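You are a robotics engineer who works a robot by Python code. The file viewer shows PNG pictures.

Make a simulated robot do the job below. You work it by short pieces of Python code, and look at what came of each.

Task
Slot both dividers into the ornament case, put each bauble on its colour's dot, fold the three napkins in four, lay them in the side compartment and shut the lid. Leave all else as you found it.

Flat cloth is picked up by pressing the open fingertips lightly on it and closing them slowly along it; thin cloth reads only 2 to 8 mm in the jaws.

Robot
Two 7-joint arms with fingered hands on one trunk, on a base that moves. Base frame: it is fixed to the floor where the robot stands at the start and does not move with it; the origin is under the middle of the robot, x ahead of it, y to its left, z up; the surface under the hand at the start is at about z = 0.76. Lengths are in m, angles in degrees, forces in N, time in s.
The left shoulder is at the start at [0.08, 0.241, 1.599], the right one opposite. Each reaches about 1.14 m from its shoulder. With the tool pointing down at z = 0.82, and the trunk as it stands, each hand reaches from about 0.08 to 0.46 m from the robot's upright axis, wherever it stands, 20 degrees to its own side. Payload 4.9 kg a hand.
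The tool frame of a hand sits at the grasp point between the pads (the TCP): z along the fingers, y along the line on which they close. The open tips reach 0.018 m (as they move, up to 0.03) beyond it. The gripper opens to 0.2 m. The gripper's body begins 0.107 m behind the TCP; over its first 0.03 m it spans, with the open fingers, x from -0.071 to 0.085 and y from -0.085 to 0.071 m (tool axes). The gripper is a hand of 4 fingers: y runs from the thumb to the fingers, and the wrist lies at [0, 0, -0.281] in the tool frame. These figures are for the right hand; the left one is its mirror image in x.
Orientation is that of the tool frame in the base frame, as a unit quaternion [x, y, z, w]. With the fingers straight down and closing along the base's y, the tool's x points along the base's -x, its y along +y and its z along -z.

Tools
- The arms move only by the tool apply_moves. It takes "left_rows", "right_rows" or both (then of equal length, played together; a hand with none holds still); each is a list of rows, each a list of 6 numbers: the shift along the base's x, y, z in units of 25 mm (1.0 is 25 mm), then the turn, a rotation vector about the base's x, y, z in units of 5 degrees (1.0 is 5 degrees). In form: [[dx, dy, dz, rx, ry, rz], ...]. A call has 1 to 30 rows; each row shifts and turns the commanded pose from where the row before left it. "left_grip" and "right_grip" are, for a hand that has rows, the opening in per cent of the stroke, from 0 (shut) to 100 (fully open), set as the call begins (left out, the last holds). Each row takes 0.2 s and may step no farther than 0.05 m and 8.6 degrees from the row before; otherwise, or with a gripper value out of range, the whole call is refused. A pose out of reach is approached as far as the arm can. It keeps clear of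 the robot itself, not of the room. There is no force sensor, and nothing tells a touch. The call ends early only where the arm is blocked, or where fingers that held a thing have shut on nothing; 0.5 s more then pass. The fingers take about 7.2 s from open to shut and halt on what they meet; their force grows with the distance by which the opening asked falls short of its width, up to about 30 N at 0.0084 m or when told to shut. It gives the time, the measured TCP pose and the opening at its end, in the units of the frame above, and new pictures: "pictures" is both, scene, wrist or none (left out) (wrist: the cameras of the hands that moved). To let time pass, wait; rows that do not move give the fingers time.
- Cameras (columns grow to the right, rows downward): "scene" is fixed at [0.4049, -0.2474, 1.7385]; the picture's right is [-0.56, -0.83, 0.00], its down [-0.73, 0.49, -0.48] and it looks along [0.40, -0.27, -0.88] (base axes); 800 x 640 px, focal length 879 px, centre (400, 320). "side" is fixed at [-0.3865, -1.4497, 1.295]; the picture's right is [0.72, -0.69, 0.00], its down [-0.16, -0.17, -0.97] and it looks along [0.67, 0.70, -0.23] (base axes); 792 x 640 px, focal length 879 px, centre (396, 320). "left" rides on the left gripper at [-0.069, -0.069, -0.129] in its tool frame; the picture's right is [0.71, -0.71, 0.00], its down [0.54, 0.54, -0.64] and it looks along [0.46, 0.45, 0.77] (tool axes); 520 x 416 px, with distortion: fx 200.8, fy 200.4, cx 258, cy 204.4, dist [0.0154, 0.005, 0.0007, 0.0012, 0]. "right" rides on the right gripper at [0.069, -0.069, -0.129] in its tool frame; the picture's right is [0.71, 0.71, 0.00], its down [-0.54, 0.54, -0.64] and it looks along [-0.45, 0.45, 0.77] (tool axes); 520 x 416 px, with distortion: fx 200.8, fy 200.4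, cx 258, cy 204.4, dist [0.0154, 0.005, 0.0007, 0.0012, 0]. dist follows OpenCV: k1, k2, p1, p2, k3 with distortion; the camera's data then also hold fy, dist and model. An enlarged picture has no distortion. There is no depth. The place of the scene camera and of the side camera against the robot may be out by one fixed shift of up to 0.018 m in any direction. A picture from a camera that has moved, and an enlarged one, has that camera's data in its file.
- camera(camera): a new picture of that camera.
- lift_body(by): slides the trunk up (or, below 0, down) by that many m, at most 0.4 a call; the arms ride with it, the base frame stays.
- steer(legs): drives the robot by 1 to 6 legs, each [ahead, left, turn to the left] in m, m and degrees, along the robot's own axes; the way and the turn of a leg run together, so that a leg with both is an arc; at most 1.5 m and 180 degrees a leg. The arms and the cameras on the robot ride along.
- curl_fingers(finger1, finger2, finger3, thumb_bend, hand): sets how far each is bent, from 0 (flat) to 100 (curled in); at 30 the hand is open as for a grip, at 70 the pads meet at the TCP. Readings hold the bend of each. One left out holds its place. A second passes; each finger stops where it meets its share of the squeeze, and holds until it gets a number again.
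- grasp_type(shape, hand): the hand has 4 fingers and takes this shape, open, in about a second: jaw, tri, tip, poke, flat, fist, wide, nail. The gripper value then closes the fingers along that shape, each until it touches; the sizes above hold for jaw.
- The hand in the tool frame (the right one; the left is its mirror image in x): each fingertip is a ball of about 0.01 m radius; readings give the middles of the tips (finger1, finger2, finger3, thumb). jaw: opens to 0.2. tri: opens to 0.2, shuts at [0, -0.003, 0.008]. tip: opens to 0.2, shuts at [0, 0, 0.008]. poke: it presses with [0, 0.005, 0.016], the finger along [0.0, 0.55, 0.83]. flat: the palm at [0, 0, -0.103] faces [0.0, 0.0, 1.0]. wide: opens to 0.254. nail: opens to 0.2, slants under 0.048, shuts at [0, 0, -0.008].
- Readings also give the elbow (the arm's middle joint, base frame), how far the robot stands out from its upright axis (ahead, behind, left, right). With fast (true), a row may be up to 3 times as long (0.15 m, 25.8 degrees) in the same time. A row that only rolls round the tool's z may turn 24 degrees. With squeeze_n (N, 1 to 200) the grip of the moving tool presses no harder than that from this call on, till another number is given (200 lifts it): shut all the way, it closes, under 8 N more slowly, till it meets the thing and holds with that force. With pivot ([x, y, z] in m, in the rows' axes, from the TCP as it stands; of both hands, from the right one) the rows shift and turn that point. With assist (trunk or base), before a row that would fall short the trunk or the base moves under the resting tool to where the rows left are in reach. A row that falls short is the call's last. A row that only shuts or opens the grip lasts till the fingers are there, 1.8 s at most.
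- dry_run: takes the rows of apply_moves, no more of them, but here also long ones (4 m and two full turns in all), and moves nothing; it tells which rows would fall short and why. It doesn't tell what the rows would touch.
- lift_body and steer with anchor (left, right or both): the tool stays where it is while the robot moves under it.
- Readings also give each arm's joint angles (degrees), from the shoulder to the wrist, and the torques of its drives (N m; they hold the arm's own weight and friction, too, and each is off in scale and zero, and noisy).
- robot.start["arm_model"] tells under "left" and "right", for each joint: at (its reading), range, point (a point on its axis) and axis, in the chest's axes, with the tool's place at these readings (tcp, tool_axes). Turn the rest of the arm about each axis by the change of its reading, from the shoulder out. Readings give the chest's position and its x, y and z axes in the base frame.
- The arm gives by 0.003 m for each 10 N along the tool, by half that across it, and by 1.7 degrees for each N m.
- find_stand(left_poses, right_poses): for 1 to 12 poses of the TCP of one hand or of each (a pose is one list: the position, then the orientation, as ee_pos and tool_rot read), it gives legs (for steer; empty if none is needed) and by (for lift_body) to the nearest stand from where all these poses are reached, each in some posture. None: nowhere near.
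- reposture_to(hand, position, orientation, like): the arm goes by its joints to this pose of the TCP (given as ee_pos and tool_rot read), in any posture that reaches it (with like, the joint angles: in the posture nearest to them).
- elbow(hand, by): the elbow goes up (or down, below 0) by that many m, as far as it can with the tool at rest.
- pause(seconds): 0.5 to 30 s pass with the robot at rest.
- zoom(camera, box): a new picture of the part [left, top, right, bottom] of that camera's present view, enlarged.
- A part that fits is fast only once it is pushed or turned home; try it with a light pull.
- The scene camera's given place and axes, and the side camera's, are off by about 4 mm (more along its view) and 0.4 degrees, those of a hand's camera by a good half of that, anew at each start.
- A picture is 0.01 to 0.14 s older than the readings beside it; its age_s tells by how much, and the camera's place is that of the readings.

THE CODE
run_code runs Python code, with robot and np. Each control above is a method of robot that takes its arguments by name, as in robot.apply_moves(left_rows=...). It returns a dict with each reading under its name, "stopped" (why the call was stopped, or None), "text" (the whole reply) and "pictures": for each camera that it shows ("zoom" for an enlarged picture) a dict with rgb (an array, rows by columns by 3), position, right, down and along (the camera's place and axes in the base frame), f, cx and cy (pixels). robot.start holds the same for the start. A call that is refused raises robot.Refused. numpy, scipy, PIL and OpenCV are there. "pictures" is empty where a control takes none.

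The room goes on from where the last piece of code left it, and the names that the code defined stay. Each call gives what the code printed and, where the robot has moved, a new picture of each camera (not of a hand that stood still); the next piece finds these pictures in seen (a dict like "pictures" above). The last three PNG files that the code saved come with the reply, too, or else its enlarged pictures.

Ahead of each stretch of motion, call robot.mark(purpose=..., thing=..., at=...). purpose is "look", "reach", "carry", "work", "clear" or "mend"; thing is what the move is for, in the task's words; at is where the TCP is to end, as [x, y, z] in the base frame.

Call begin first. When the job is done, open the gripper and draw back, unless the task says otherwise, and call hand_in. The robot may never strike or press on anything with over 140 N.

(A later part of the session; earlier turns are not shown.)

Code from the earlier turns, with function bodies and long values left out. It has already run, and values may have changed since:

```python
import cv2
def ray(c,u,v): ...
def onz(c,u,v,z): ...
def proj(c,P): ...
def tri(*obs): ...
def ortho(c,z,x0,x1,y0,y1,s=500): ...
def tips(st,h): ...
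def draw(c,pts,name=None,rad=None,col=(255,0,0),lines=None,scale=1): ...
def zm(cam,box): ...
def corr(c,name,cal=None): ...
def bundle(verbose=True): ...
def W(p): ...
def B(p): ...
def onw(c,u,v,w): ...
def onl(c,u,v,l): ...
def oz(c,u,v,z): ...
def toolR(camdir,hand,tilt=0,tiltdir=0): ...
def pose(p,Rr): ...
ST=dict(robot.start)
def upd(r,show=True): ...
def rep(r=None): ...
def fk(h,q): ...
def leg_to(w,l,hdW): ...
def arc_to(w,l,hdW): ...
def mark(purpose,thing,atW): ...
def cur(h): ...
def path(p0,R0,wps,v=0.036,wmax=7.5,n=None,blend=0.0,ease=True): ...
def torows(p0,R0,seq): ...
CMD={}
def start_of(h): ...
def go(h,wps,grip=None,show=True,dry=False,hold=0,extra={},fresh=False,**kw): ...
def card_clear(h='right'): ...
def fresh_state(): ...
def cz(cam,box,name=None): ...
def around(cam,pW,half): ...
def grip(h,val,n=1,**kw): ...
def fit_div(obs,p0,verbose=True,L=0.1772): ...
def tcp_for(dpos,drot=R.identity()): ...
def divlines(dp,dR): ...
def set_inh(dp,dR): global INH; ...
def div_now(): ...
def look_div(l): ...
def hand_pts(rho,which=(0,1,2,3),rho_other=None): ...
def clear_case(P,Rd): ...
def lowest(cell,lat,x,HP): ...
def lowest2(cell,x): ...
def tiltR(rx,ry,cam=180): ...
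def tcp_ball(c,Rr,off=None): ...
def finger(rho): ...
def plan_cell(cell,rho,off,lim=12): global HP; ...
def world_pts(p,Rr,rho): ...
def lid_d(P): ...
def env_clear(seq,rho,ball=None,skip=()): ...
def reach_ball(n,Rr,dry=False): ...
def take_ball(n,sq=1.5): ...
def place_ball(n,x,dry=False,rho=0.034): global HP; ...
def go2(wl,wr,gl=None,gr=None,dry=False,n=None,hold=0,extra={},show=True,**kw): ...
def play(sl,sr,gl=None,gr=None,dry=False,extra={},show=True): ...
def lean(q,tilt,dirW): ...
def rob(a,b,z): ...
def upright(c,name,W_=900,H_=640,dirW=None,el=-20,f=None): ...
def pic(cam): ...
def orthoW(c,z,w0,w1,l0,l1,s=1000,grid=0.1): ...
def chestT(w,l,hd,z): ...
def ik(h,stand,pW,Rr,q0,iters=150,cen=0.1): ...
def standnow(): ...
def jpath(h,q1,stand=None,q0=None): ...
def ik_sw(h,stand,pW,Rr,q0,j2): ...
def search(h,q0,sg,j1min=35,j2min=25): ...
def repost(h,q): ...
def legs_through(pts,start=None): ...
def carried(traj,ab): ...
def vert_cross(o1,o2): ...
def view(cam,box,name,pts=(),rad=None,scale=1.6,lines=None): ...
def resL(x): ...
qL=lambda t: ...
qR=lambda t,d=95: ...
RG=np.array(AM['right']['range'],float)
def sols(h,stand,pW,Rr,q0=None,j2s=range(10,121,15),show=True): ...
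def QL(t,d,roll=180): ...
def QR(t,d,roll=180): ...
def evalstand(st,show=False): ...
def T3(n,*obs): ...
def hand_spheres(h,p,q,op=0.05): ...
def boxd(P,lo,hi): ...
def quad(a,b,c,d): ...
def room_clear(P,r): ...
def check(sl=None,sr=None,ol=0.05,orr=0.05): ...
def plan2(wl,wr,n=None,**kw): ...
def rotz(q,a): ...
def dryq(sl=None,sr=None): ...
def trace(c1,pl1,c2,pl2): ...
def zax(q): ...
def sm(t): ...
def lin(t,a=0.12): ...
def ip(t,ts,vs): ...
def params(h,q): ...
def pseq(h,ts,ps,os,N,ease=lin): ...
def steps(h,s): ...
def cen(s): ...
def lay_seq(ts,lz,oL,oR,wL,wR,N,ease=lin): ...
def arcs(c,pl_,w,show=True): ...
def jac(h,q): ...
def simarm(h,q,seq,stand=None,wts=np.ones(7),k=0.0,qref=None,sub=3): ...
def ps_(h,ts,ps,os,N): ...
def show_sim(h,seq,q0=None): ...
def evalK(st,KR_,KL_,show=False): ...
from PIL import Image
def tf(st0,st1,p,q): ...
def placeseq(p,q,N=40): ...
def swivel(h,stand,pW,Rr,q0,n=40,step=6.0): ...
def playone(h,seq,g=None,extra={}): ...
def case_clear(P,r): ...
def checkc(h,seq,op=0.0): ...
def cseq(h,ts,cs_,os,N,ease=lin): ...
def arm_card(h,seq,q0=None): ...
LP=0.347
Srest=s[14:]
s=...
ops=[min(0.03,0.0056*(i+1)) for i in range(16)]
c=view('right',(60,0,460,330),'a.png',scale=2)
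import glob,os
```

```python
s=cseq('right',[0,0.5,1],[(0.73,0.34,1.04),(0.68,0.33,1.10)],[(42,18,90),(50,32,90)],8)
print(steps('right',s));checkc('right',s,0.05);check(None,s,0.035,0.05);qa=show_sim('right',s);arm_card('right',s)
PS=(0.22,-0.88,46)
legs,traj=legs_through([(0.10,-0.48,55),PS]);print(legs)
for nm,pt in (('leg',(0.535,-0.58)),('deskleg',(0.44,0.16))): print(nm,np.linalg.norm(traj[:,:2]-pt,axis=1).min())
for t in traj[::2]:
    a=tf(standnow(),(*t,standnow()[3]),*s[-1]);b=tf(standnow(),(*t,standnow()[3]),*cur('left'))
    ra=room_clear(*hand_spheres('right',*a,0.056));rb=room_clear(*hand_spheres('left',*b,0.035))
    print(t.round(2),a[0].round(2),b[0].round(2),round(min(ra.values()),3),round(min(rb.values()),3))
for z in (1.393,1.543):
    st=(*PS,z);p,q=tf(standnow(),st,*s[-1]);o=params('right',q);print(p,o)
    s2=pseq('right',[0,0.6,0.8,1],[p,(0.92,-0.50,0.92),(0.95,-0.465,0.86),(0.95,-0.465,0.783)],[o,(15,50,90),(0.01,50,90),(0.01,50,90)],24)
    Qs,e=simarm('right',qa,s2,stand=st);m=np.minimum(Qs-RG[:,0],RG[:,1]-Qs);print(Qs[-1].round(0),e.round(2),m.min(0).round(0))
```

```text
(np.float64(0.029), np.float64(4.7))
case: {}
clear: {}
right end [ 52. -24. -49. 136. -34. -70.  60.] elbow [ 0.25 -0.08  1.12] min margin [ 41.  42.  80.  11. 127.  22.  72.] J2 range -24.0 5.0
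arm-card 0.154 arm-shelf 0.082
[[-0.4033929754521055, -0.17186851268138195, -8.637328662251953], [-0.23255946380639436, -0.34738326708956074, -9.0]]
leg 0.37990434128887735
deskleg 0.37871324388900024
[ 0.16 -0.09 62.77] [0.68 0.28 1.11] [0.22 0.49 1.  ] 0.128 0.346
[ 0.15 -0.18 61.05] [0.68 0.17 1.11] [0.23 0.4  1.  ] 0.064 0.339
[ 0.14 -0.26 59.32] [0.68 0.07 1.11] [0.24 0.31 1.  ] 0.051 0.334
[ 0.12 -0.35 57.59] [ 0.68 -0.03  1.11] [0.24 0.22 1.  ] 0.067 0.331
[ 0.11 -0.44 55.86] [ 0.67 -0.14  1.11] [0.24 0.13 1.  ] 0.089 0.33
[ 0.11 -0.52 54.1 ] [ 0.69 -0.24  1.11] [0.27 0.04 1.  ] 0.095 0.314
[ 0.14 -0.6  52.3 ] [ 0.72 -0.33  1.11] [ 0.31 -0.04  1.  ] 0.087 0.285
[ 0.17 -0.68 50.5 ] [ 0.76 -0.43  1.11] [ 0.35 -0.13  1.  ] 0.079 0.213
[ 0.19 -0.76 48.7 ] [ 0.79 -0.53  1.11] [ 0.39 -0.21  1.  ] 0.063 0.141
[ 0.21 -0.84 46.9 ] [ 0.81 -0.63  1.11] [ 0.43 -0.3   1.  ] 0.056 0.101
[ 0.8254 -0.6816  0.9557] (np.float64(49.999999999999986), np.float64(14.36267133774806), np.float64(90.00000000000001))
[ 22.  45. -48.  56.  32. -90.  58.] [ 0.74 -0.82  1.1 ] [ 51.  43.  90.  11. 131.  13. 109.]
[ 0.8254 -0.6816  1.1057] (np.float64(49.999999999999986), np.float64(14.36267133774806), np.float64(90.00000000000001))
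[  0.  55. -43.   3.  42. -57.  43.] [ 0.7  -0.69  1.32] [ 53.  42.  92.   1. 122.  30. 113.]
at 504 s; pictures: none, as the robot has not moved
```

```python
mark('reach','blue napkin',(0.95,-0.465,0.783))
r=playone('right',s,g=28)
r=upd(robot.steer(legs=legs),False);CMD.clear();rep(r)
st=standnow();a=tf(st,(*st[:3],1.393),*cur('right'));b=tf(st,(*st[:3],1.393),*cur('left'))
ra=room_clear(*hand_spheres('right',*a,0.056));rb=room_clear(*hand_spheres('left',*b,0.035));print(ra,rb)
if min(min(ra.values()),min(rb.values()))>0.03 and not r['stopped']:
    r=upd(robot.lift_body(by=1.393-st[3]),False);CMD.clear();rep(r)
cc=view('scene',(280,220,520,460),'b.png')
```

```text
ok t 508.5 right tcp [0.6752 0.3257 1.1054] err mm [ 0.4 -1.1  0.3] grip 0.055 elbow [ 0.341 -0.13   1.103] q [16.9, -16.0, -23.4, 136.8, -32.9, -78.1, 73.4] chest 1.5429
t 513.8 base W [ 0.21  -0.876] hd 45.3 chest z 1.5429
left tcp [ 0.4415 -0.3469  1.0002] grip 0.0352 elbow [-0.114 -0.467  1.193] q [100.2, 41.8, -127.2, 130.3, 19.1, -67.7, -21.1]
right tcp [ 0.8152 -0.688   1.1054] grip 0.055 elbow [ 0.356 -1.018  1.103] q [16.8, -16.0, -23.5, 136.8, -33.0, -78.1, 73.5]
{'table': np.float64(0.16020111600768838), 'shelf': np.float64(0.18343115964281856), 'wall': np.float64(0.2507067026559644), 'card': np.float64(0.28029482548856377), 'peg': np.float64(0.3431023616287875)} {'table': np.float64(0.08889099815922287), 'shelf': np.float64(0.44592067621589815), 'wall': np.float64(0.6208504532381329), 'card': np.float64(0.18534022076401274), 'peg': np.float64(0.10464231756039044)}
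t 516.2 base W [ 0.21  -0.876] hd 45.3 chest z 1.3933
left tcp [ 0.4409 -0.3467  0.8507] grip 0.0352 elbow [-0.115 -0.466  1.044] q [100.2, 41.9, -127.2, 130.4, 19.2, -67.7, -21.1]
right tcp [ 0.8144 -0.6873  0.9561] grip 0.055 elbow [ 0.357 -1.018  0.953] q [16.6, -16.0, -23.4, 136.9, -33.1, -78.2, 73.6]
at 516 s; pictures: scene, right, left, side, b.png
```

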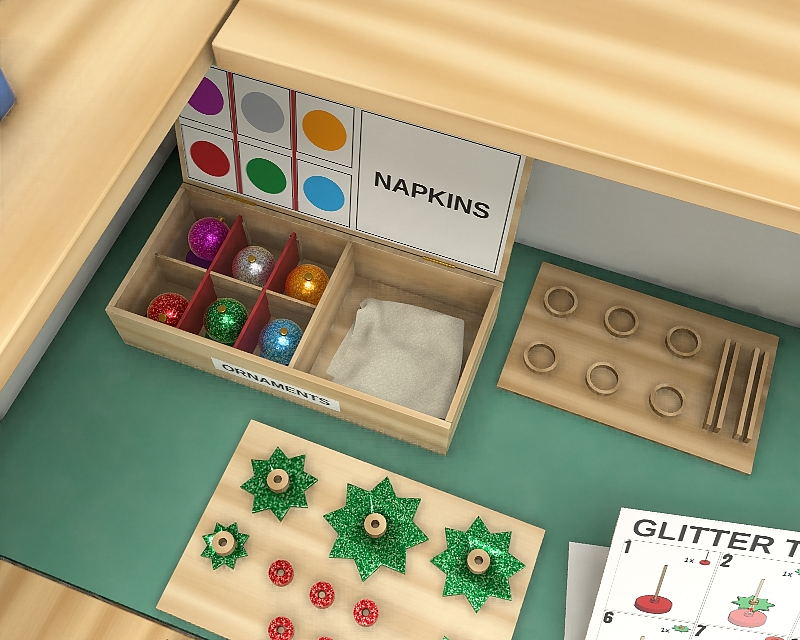

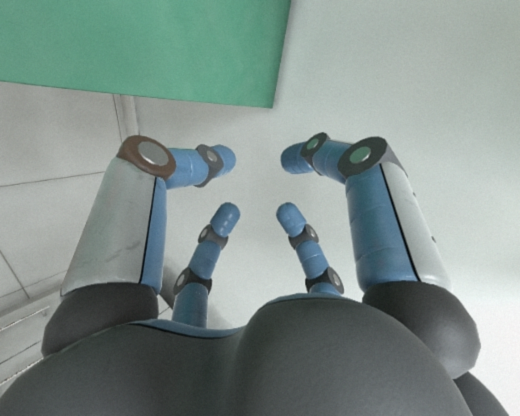

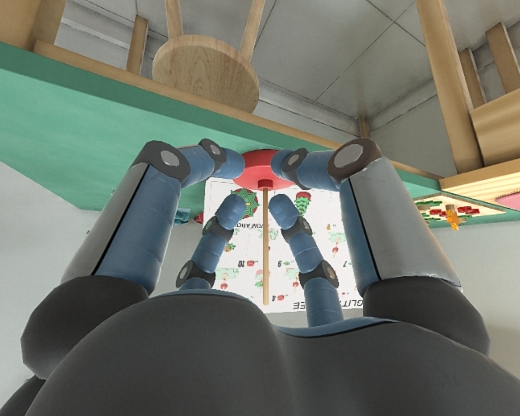

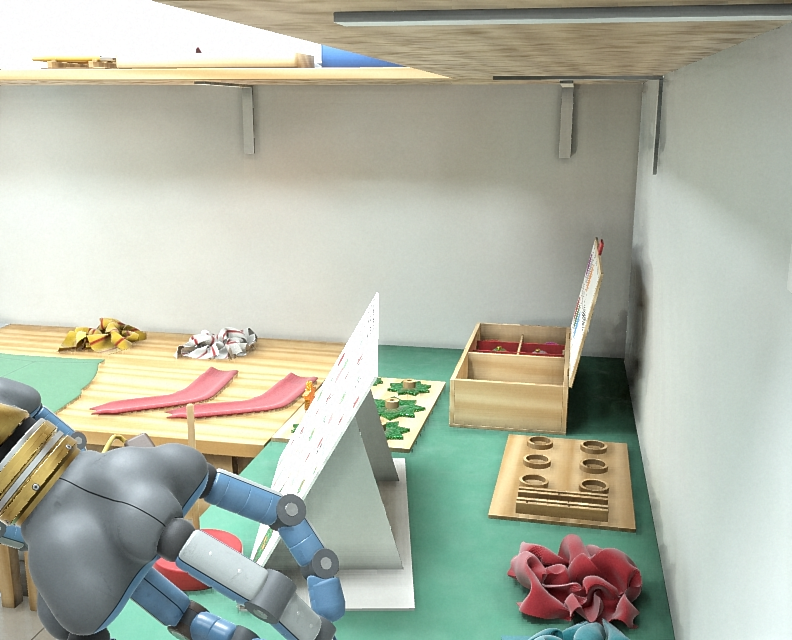

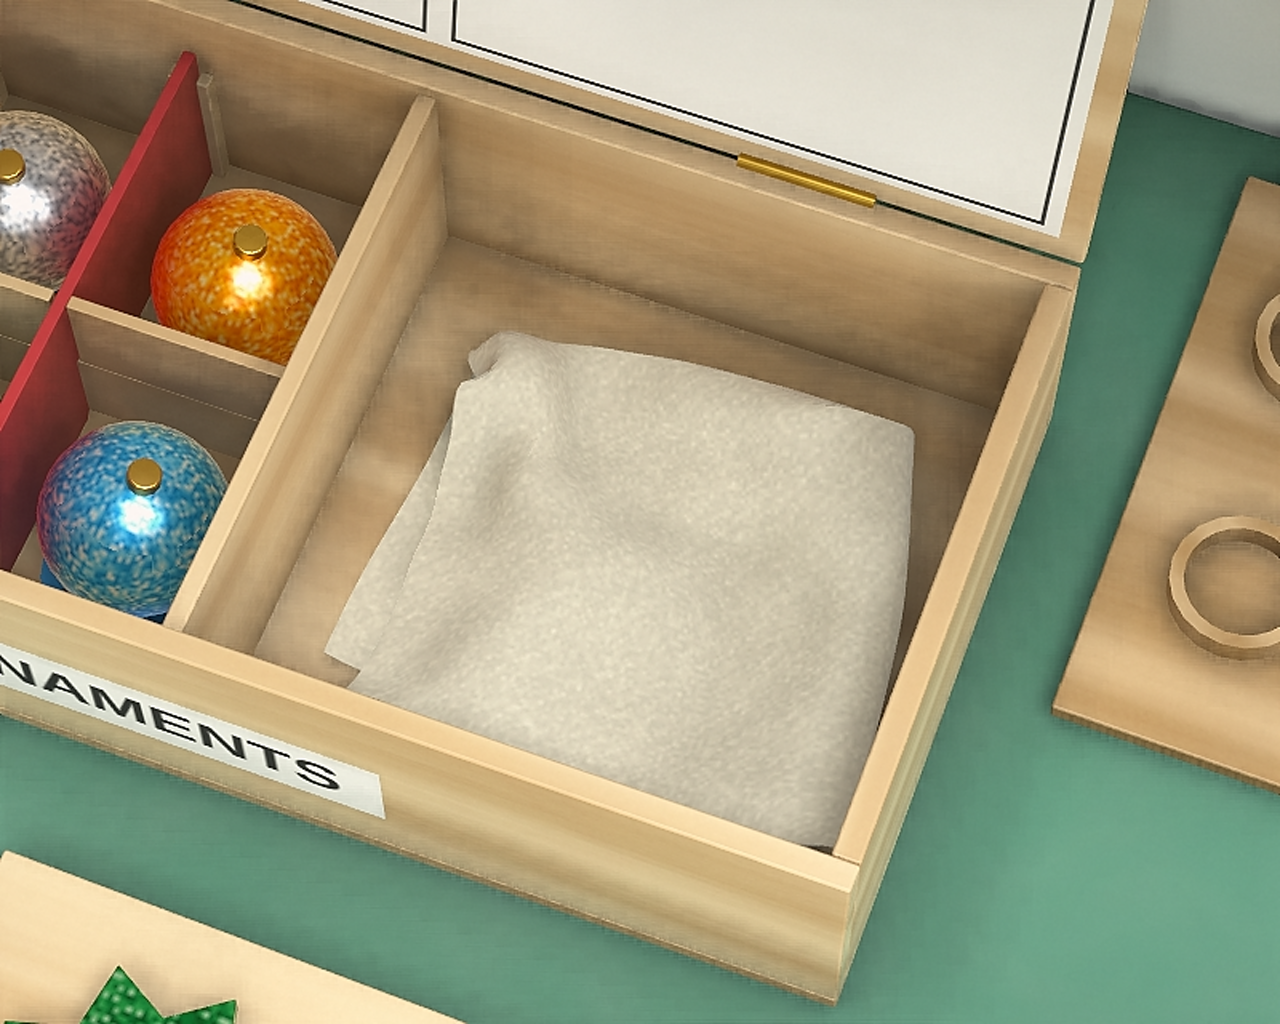

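```python
s=cseq('right',[0,1],[(0.905,-0.52,0.905)],[(20,50,90)],9)
print(steps('right',s));check(None,s,0.035,0.056);qa=show_sim('right',s)
r=playone('right',s)
V1=pic('right');Image.fromarray(cv2.resize(V1['rgb'],None,fx=2,fy=2,interpolation=cv2.INTER_CUBIC)).save('a.png')
Image.fromarray(orthoW(V1,0.762,0.86,1.11,-0.56,-0.12,s=2200,grid=0.05)).save('b.png')
```

```text
(np.float64(0.024), np.float64(6.0))
clear: {}
right end [  18.   21.  -21.  102.    8. -102.   47.] elbow [ 0.61 -0.88  0.99] min margin [ 88.  52. 124.  11. 135.  13. 101.] J2 range -14.0 21.0
ok t 518.5 right tcp [ 0.9039 -0.5226  0.9121] err mm [ 0.6 -0.5 -0.4] grip 0.055 elbow [ 0.607 -0.884  0.99 ] q [16.9, 21.1, -19.9, 103.0, 7.8, -102.8, 46.5] chest 1.3932
at 519 s; pictures: scene, right, side, a.png, b.png
```

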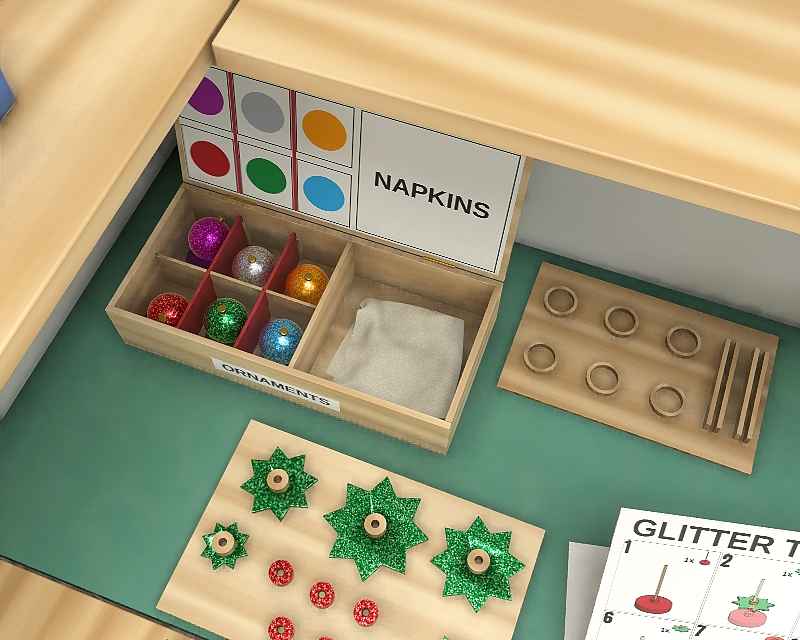

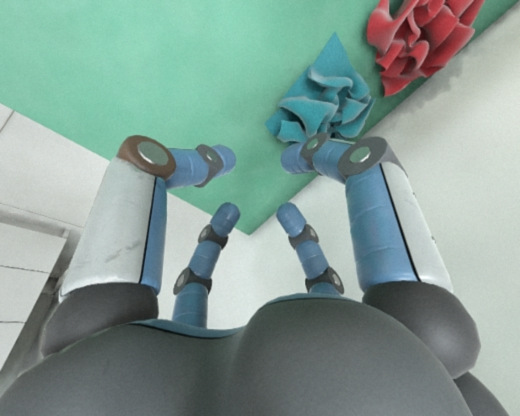

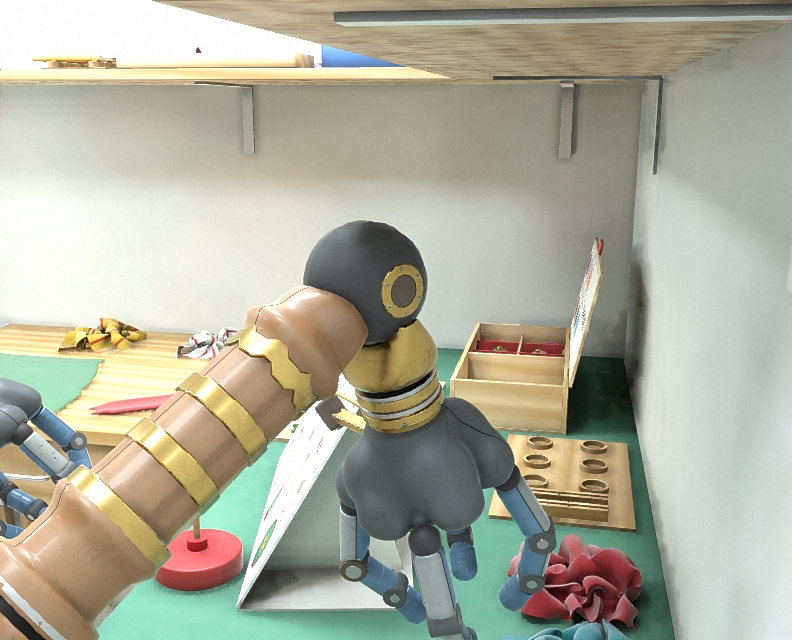

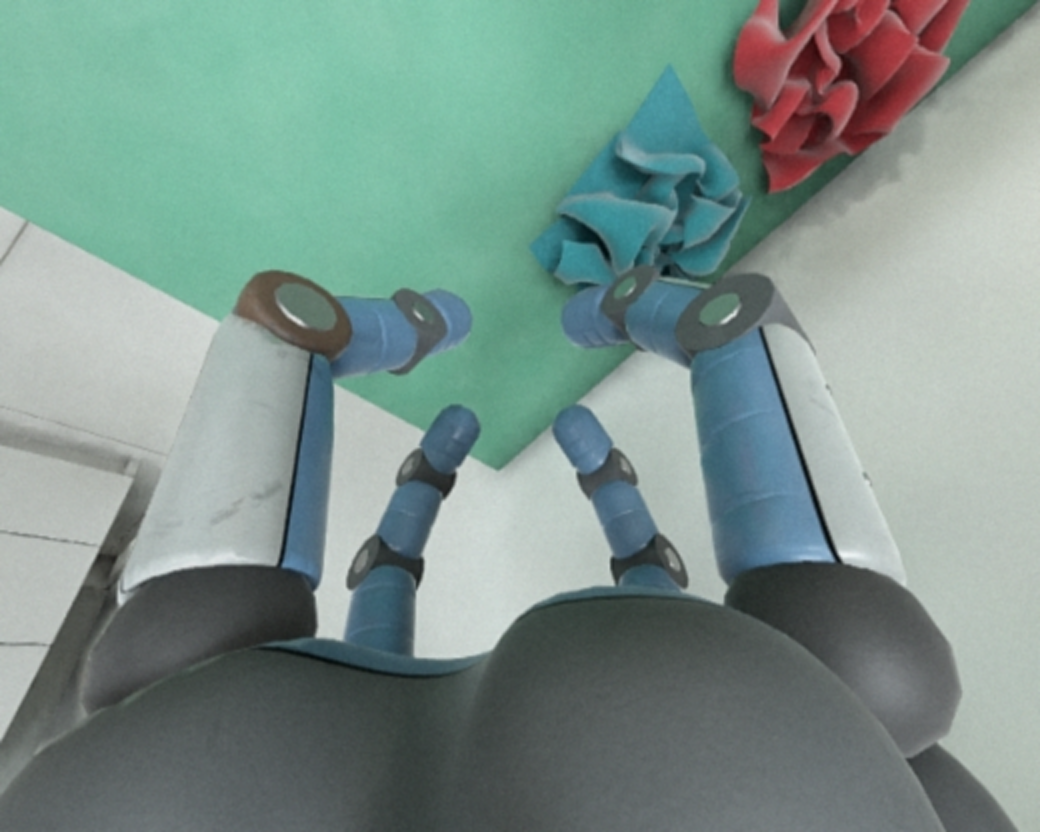

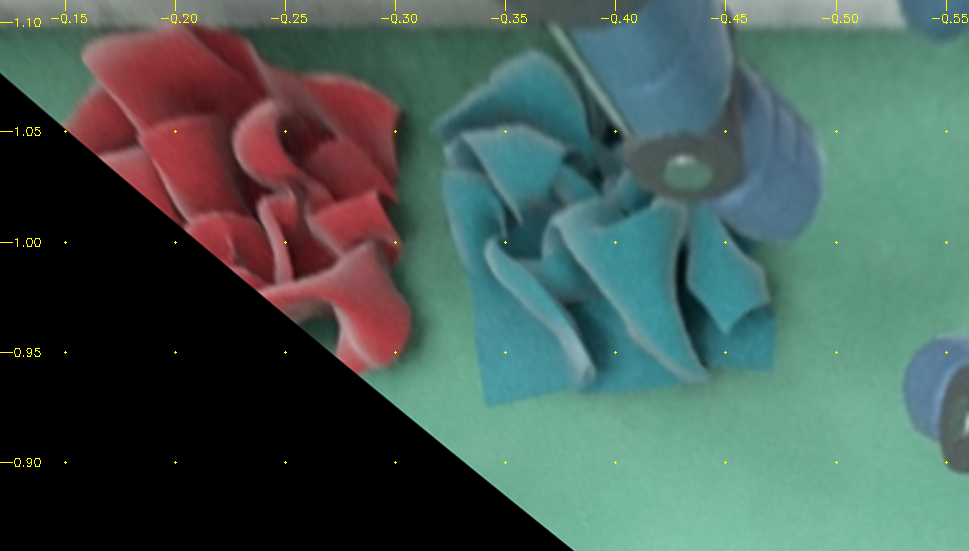

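```python
s=cseq('right',[0,1],[(0.945,-0.475,0.85)],[(6,50,90)],5)
print(steps('right',s));check(None,s,0.035,0.056);qa=show_sim('right',s)
r=playone('right',s)
V2=view('right',(200,20,420,200),'a.png',scale=2)
Image.fromarray(orthoW(pic('right'),0.762,0.88,1.11,-0.53,-0.28,s=3500,grid=0.025)).save('b.png')
V1z=dict(V1);V1z['rgb']=V1['rgb']
Image.fromarray(cv2.resize(V1['rgb'][20:160,250:390],None,fx=6,fy=6,interpolation=cv2.INTER_CUBIC)).save('c.png')
```

```text
(np.float64(0.019), np.float64(3.2))
clear: {'Rtable': (0.076, 4)}
right end [  12.   35.  -19.   74.   12. -101.   48.] elbow [ 0.67 -0.82  1.05] min margin [ 91.  89. 127.  49. 152.  12. 124.] J2 range 23.0 35.0
ok t 520.0 right tcp [ 0.9452 -0.4759  0.8569] err mm [ 0.7 -0.3 -1.1] grip 0.055 elbow [ 0.677 -0.822  1.05 ] q [12.8, 35.4, -20.8, 74.9, 12.0, -102.0, 48.7] chest 1.3921
at 520 s; pictures: scene, right, side, a.png, b.png, c.png
```

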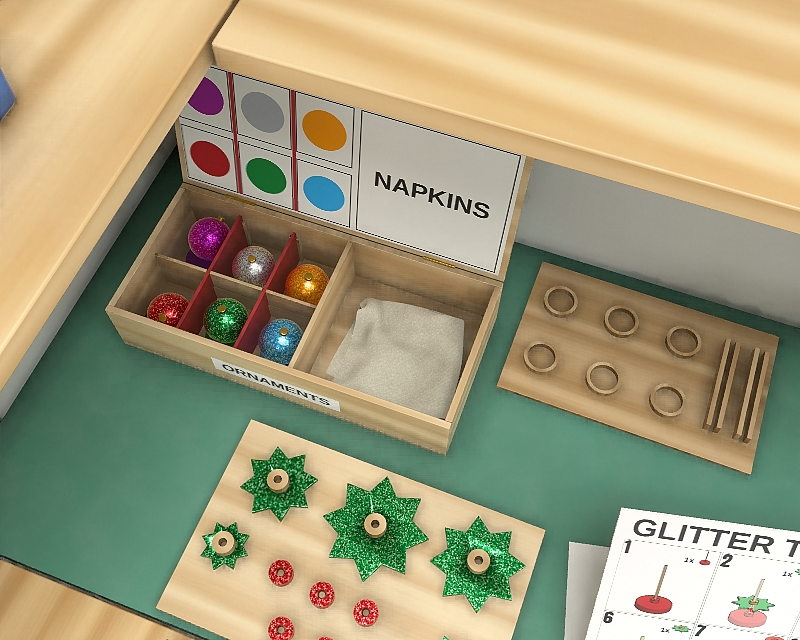

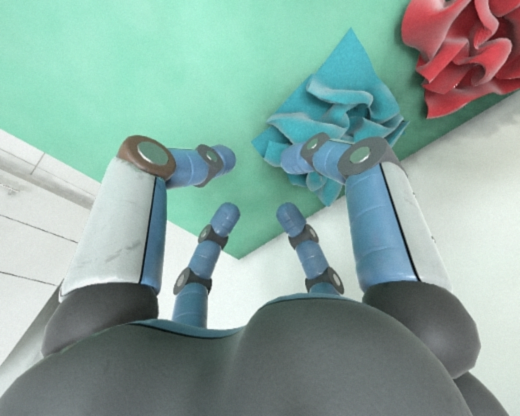

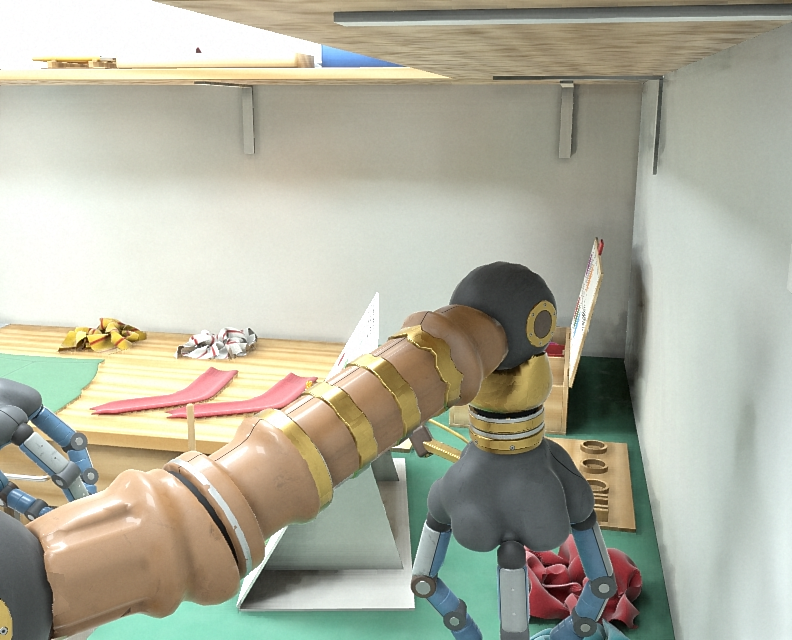

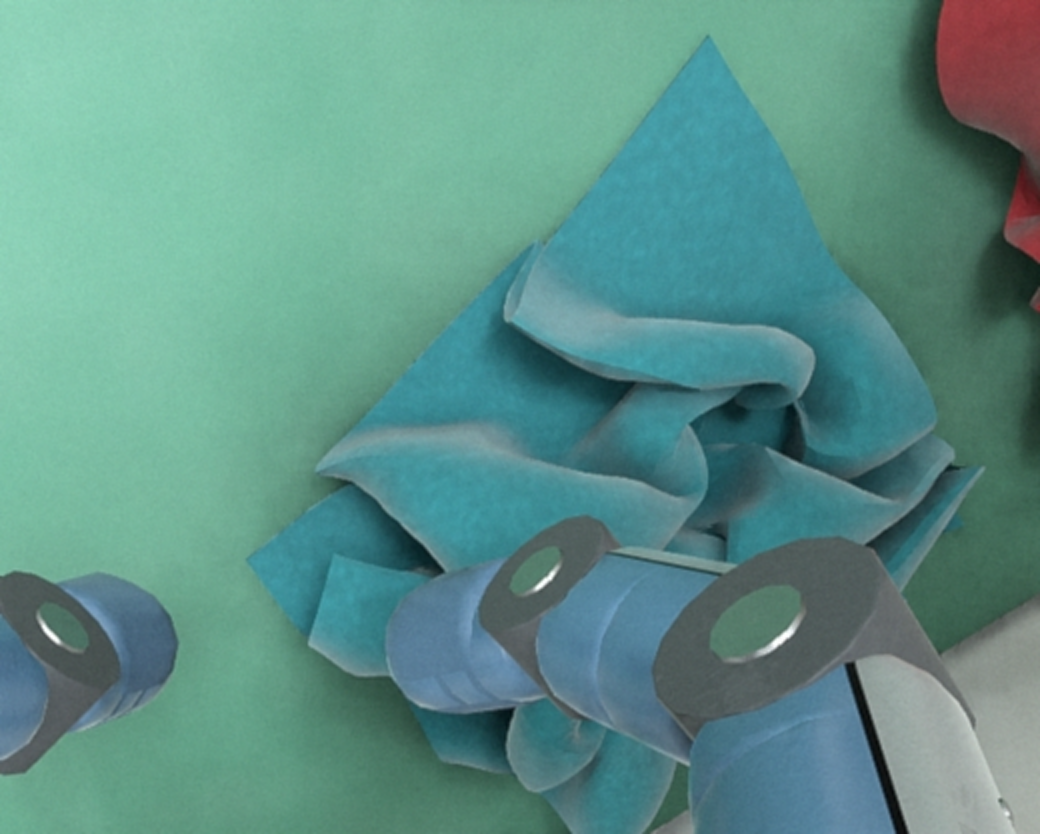

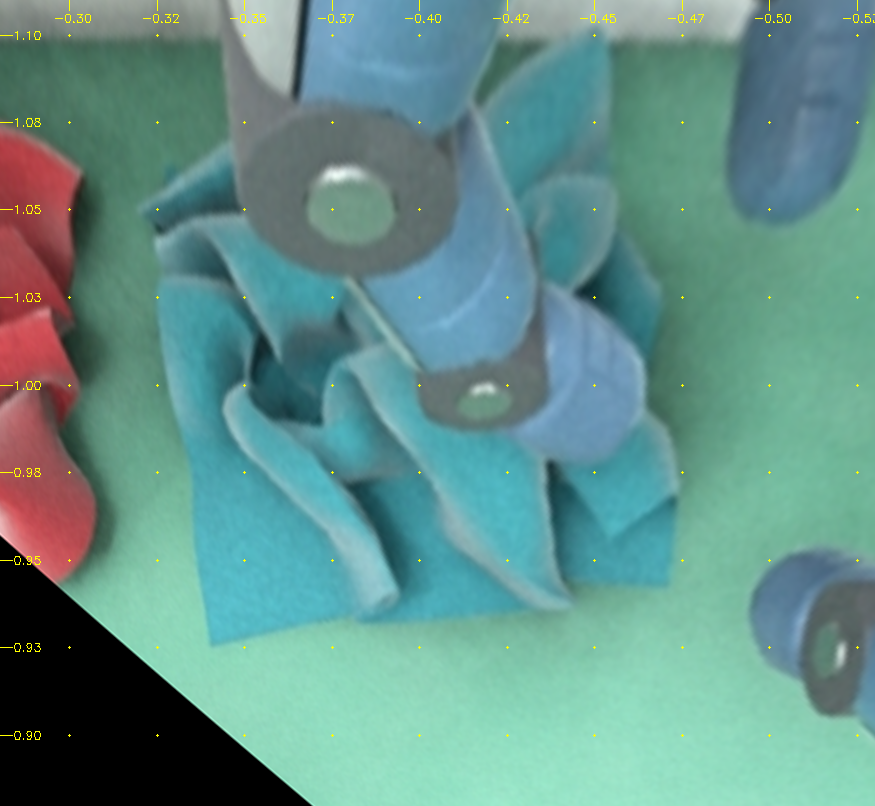

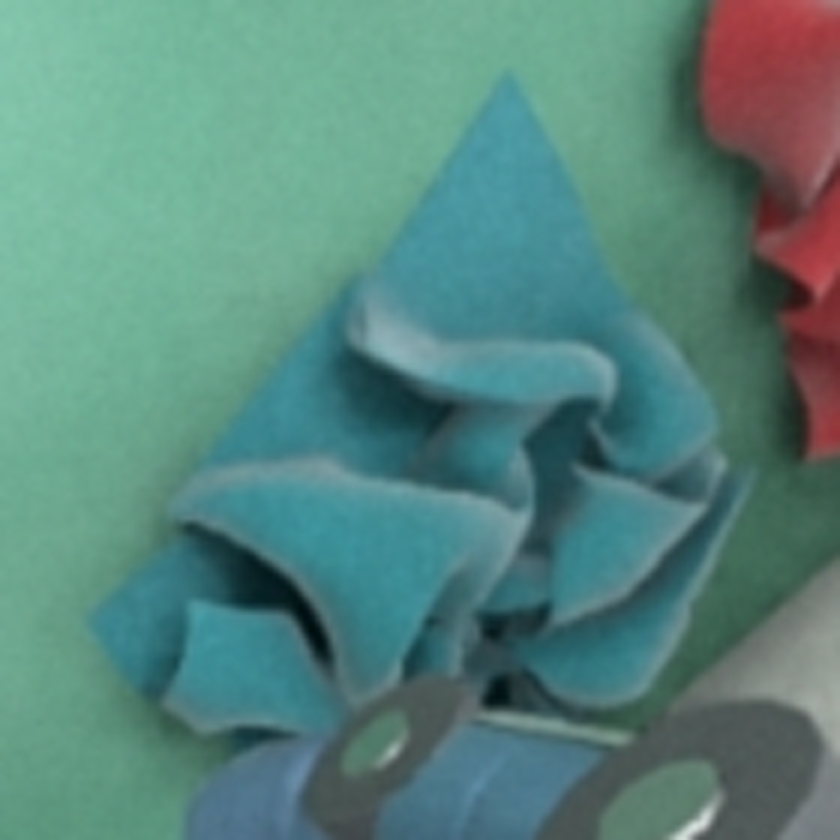

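```python
cv=lambda u,v:(V1,250+(u+0.5)/6-0.5,20+(v+0.5)/6-0.5)
for n,a,b in [('far corner',(708,36),(508,68)),('ridge1 front',(508,318),(350,328)),('ridge1 inner',(812,355),(612,372)),('ridge2 front',(316,470),(172,515)),('ridge2 inner',(700,500),(528,520)),('near corner',(247,560),(87,625)),('loop tip',(333,553),(192,603)),('loop edge',(309,645),(165,705))]:
    T3(n,(V2,*a),cv(*b))
```

```text
far corner [ 0.9273 -0.3382  0.757 ] [0.1 0.1] d from L 0.494 R 0.171
ridge1 front [ 0.9356 -0.3938  0.7724] [1.8 1.8] d from L 0.502 R 0.118
ridge1 inner [ 0.9857 -0.349   0.7767] [0. 0.] d from L 0.549 R 0.155
ridge2 front [ 0.9343 -0.4434  0.7721] [0. 0.] d from L 0.508 R 0.091
ridge2 inner [ 0.9921 -0.3825  0.7865] [0.1 0.1] d from L 0.555 R 0.126
near corner [ 0.9438 -0.4712  0.7605] [0.3 0.3] d from L 0.525 R 0.097
loop tip [ 0.9497 -0.4517  0.7778] [0.3 0.3] d from L 0.524 R 0.083
loop edge [ 0.9638 -0.4704  0.778 ] [0.2 0.2] d from L 0.541 R 0.081
at 520 s; pictures: none, as the robot has not moved
```

```python
p,q=cur('right');print([ (q.inv().apply(np.array(t)-np.array(ST['right_ee_pos']))).round(4) for t in tips(ST,'right')])
QP=QR(0.001,88,90)
s=path(*start_of('right'),[((0.953,-0.366,0.83),QP),((0.953,-0.366,0.78),QP)],n=12)
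check(None,s,0.035,0.046);qa=show_sim('right',s);arm_card('right',s)
c,Rc=chestT(*standnow());print(c+Rc@fk('right',qa)[1], np.linalg.norm(fk('right',qa)[0][1]-fk('right',qa)[0][5]))
rows=torows(*start_of('right'),s);print(robot.dry_run(right_rows=rows)['text'])
```

```text
[array([ 0.0382, -0.0006,  0.0085]), array([-0.0001,  0.0381,  0.0079]), array([-0.0383, -0.0001,  0.0085]), array([ 0.    , -0.0382,  0.0079])]
clear: {'Rtable': (0.001, 11), 'Rwall': (0.067, 8), 'Rcard': (0.042, 11)}
right end [ -4.  66. -25.   4.  24. -70.   9.] elbow [ 0.7  -0.65  1.24] min margin [ 95.  58. 121.   2. 140.  14. 125.] J2 range 37.0 66.0
arm-card 0.106 arm-shelf 0.039
[ 0.9451 -0.3726  0.7844] 0.8625224234377039
right hand would fall short: row 11, 12 (row 11: the arm is stretched; short by 0.013 m and 0.0 degrees; the last pose is in reach with the trunk moved by -0.05 m; with assist the robot looks for a place from which the rows are in reach)
right fingertips at the last pose, as now bent (base frame): [[0.254, -0.954, 0.772], [0.283, -0.999, 0.772], [0.238, -1.028, 0.772], [0.209, -0.983, 0.772]]
at 520 s; pictures: scene, side
```

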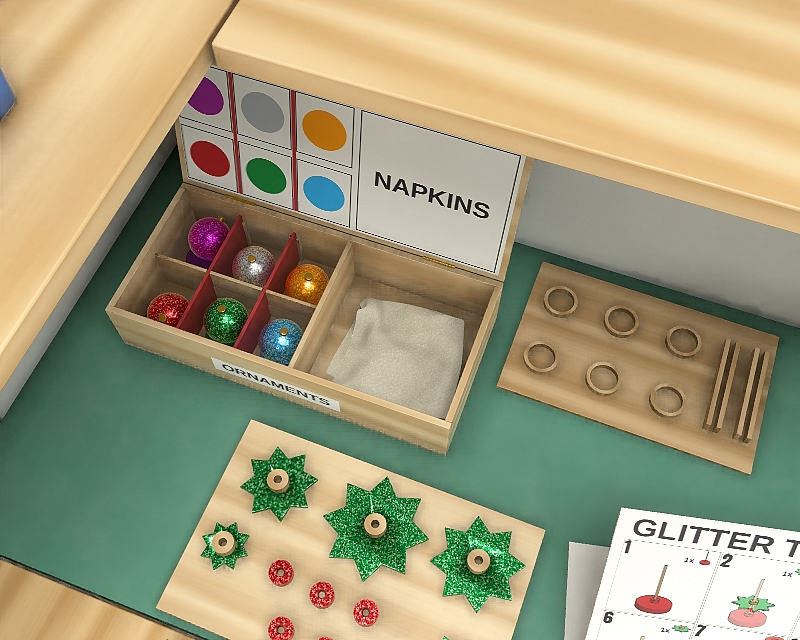

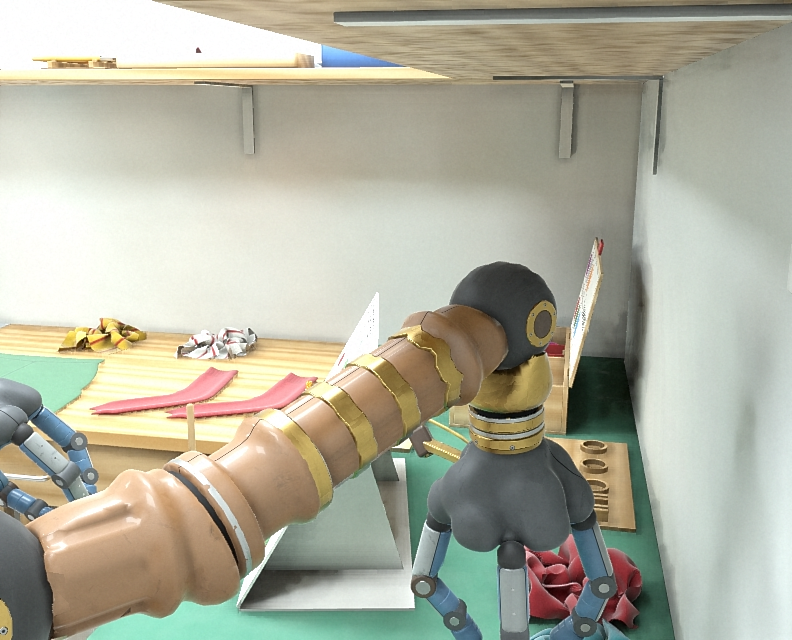

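```python
mark('reach','blue napkin',(0.953,-0.366,0.78))
r=upd(robot.steer(legs=[[0.046,0.04,0]]),False);CMD.clear();rep(r)
s=path(*start_of('right'),[((0.953,-0.366,0.805),QP)],n=7)
check(None,s,0.035,0.046);qa=show_sim('right',s)
r=playone('right',s,g=23)
V3=view('right',(150,40,400,240),'a.png',scale=2,pts=[(0.926,-0.340,0.762)]+[tuple(W(t)[:2])+(0.762,) for t in tips(ST,'right')])
print(oz(V3,0,0,0.762))
```

```text
t 521.6 base W [ 0.219 -0.816] hd 45.4 chest z 1.3922
left tcp [ 0.4454 -0.2853  0.8497] grip 0.0352 elbow [-0.112 -0.406  1.043] q [100.4, 42.0, -127.3, 130.7, 19.1, -67.8, -21.0]
right tcp [ 0.9489 -0.4144  0.857 ] grip 0.055 elbow [ 0.681 -0.761  1.049] q [12.8, 35.2, -20.8, 75.1, 12.0, -102.0, 48.7]
clear: {'Lpeg': (0.075, 0), 'Rtable': (0.026, 6), 'Rwall': (0.067, 6), 'Rcard': (0.043, 4)}
right end [  9.  46. -28.  49.  20. -92.  14.] elbow [ 0.72 -0.71  1.11] min margin [ 94.  78. 119.  47. 144.  14. 126.] J2 range 36.0 46.0
ok t 523.4 right tcp [ 0.9529 -0.3677  0.8046] err mm [-0.1 -1.7 -0.4] grip 0.0455 elbow [ 0.712 -0.71   1.107] q [9.2, 45.8, -27.1, 50.6, 19.1, -92.6, 13.9] chest 1.3922
[ 0.8546 -0.4347  0.762 ]
at 523 s; pictures: scene, right, left, side, a.png
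```

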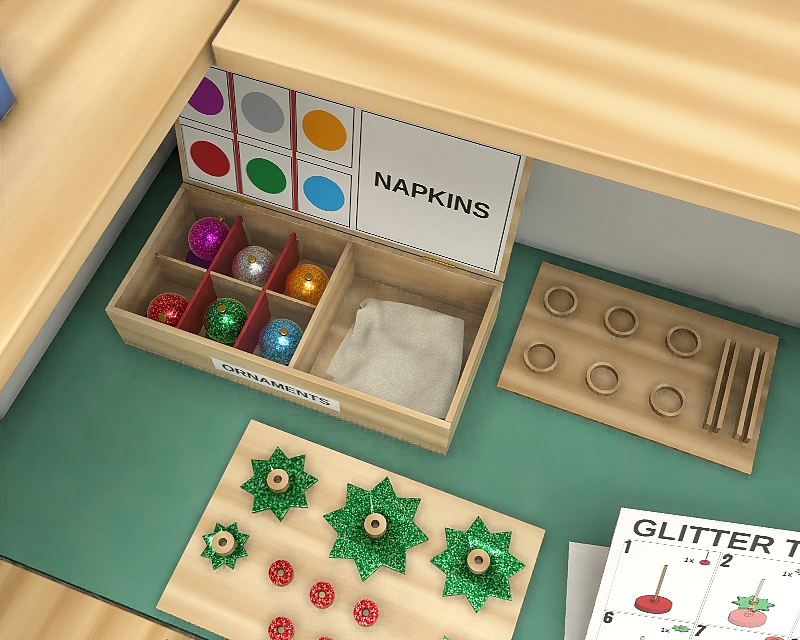

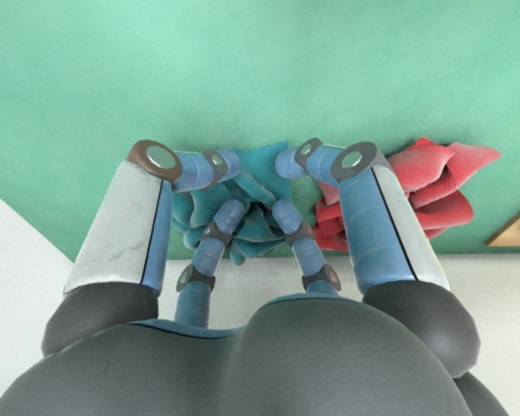

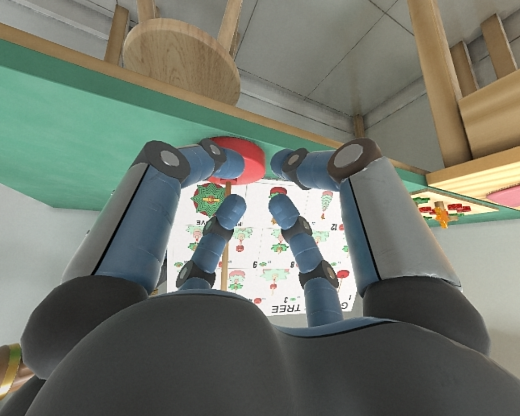

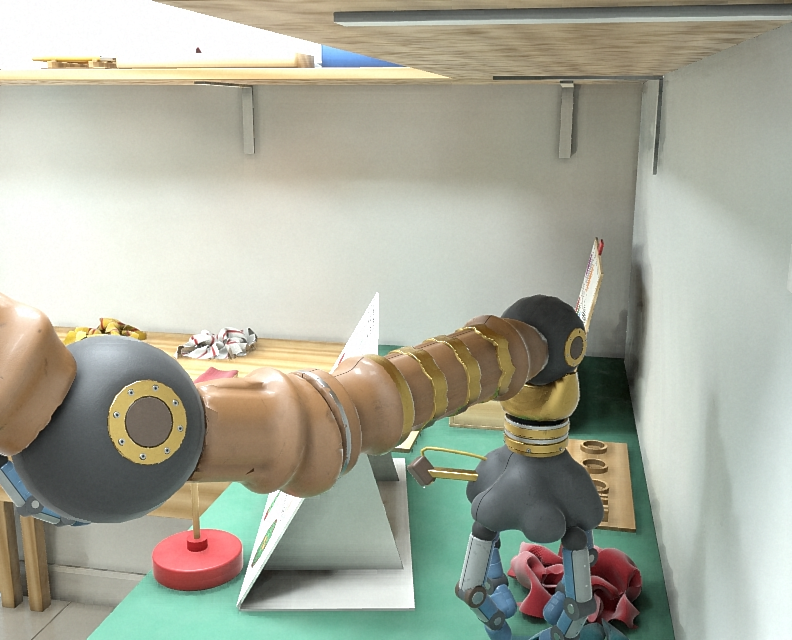

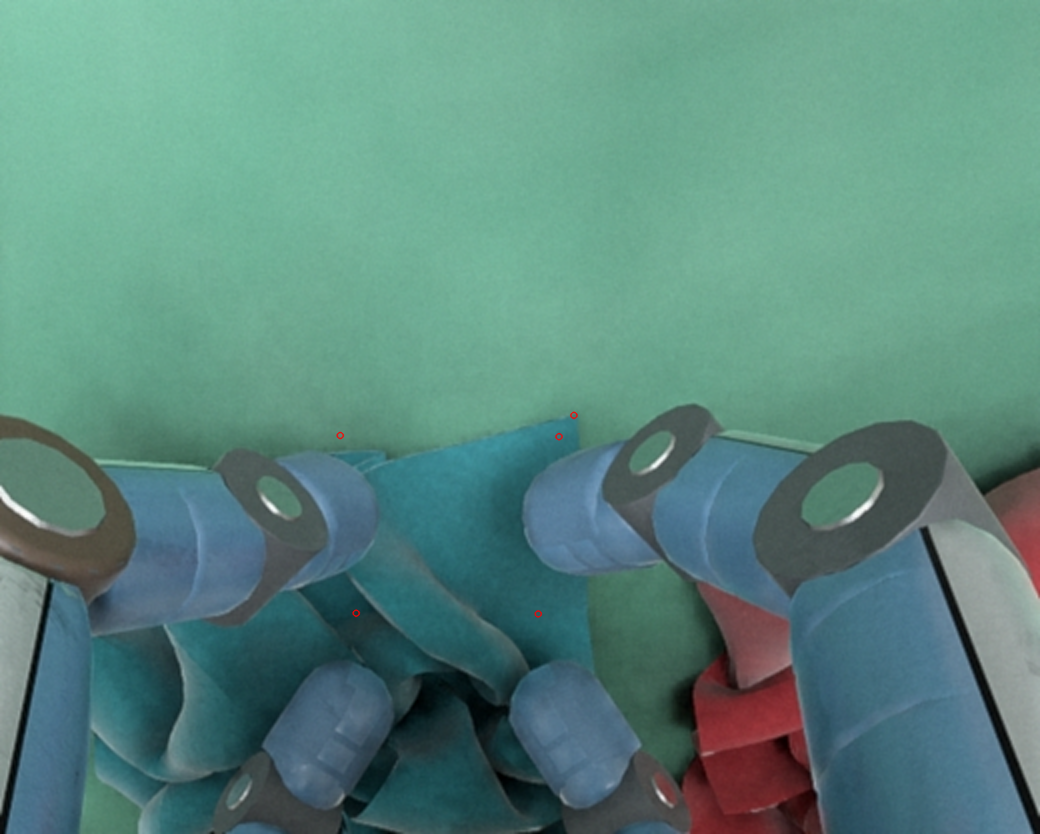

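```python
r=go('right',[((0.9555,-0.364,0.7792),QP)],n=4)
r=grip('right',0,n=1,squeeze_n=12)
if ST['right_grip_width']>0.016: r=grip('right',0,n=2,squeeze_n=12)
V3=view('right',(150,40,400,240),'a.png',scale=2)
```

```text
ok t 524.7 right tcp [ 0.9558 -0.3646  0.7807] err mm [ 0.3 -0.6  1.5] rot err [ 0.01 -0.11 -0.14] grip 0.046 elbow [ 0.712 -0.702  1.113] q [7.9, 46.8, -26.8, 45.0, 19.1, -88.3, 13.2] chest 1.3923
None t 527.0 tcp [ 0.9563 -0.3638  0.7814] grip 0.004 [70.0, 70.0, 67.0, 69.0] [[0.0083, -0.0001, 0.0079], [-0.0003, 0.0079, 0.0078], [-0.0182, -0.001, 0.0075], [0.0002, -0.0116, 0.0084]]
at 527 s; pictures: scene, right, side, a.png
```

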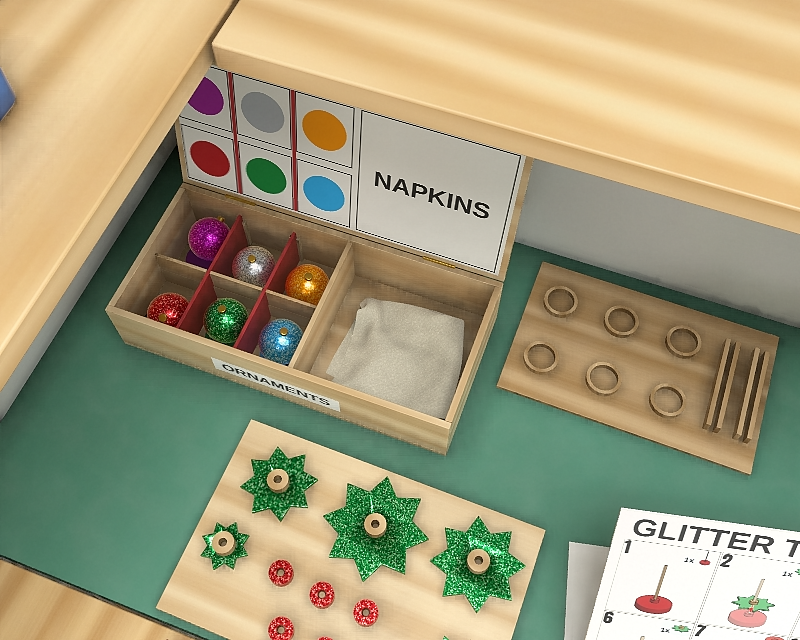

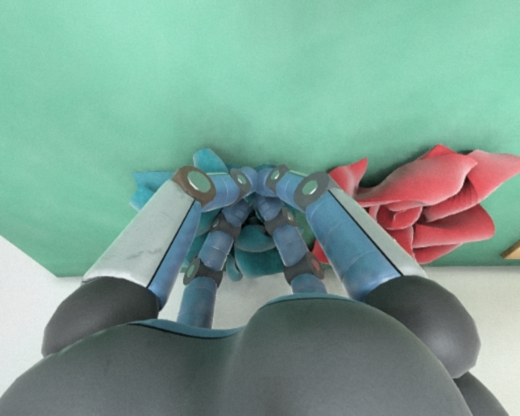

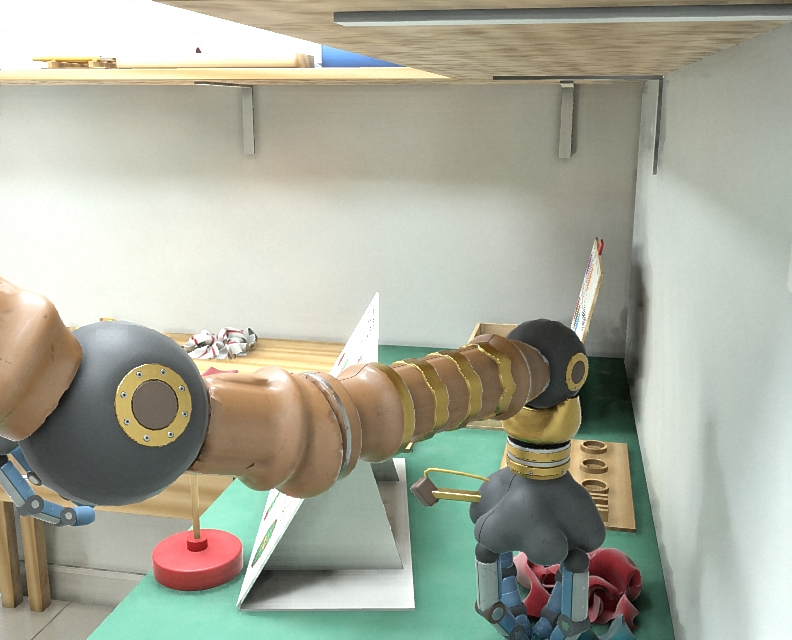

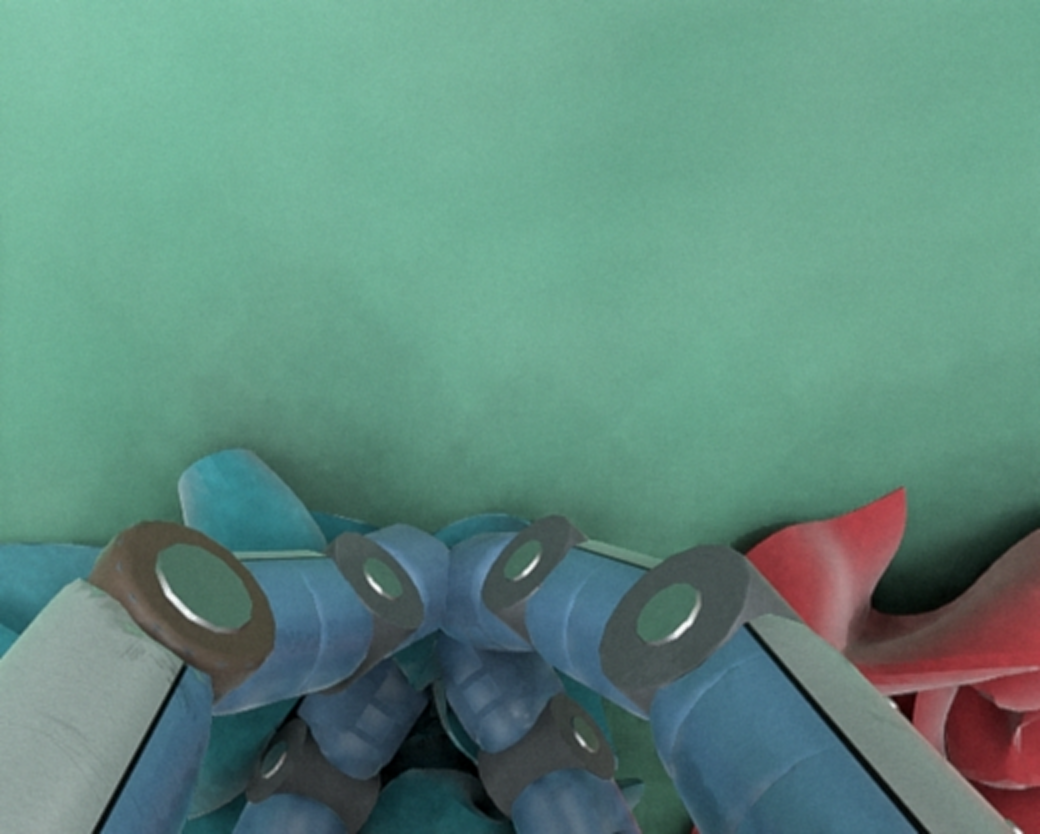

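```python
mark('carry','blue napkin',(0.80,-0.58,1.19))
s=cseq('right',[0,0.4,1],[(0.955,-0.367,0.795),(0.945,-0.395,0.875)],[(2,88,90),(14,85,90)],8)
check(None,s,0.035,0.01);qa=show_sim('right',s)
r=playone('right',s)
V3=view('right',(130,60,390,268),'a.png',scale=2)
cs=view('side',(400,480,700,640),'b.png');print(ST['right_bend'],ST['right_fingertips'])
```

```text
clear: {'Lpeg': (0.075, 0), 'Rtable': (0.003, 0), 'Rwall': (0.065, 1), 'Rcard': (0.043, 0)}
right end [ 17.  35. -23.  79.  22. -99.  15.] elbow [ 0.69 -0.78  1.05] min margin [ 90.  77. 120.  42. 142.  16. 157.] J2 range 35.0 47.0
ok t 530.0 right tcp [ 0.9449 -0.3971  0.8832] err mm [ 0.  -0.2  0.4] grip 0.0043 elbow [ 0.69  -0.783  1.047] q [17.7, 34.9, -24.3, 79.3, 22.1, -98.9, 15.1] chest 1.3923
[70.0, 70.0, 68.0, 69.0] [[0.0083, -0.0001, 0.0079], [-0.0022, 0.0085, 0.0082], [-0.0182, -0.001, 0.0075], [0.0002, -0.0116, 0.0084]]
at 530 s; pictures: scene, right, side, a.png, b.png
```

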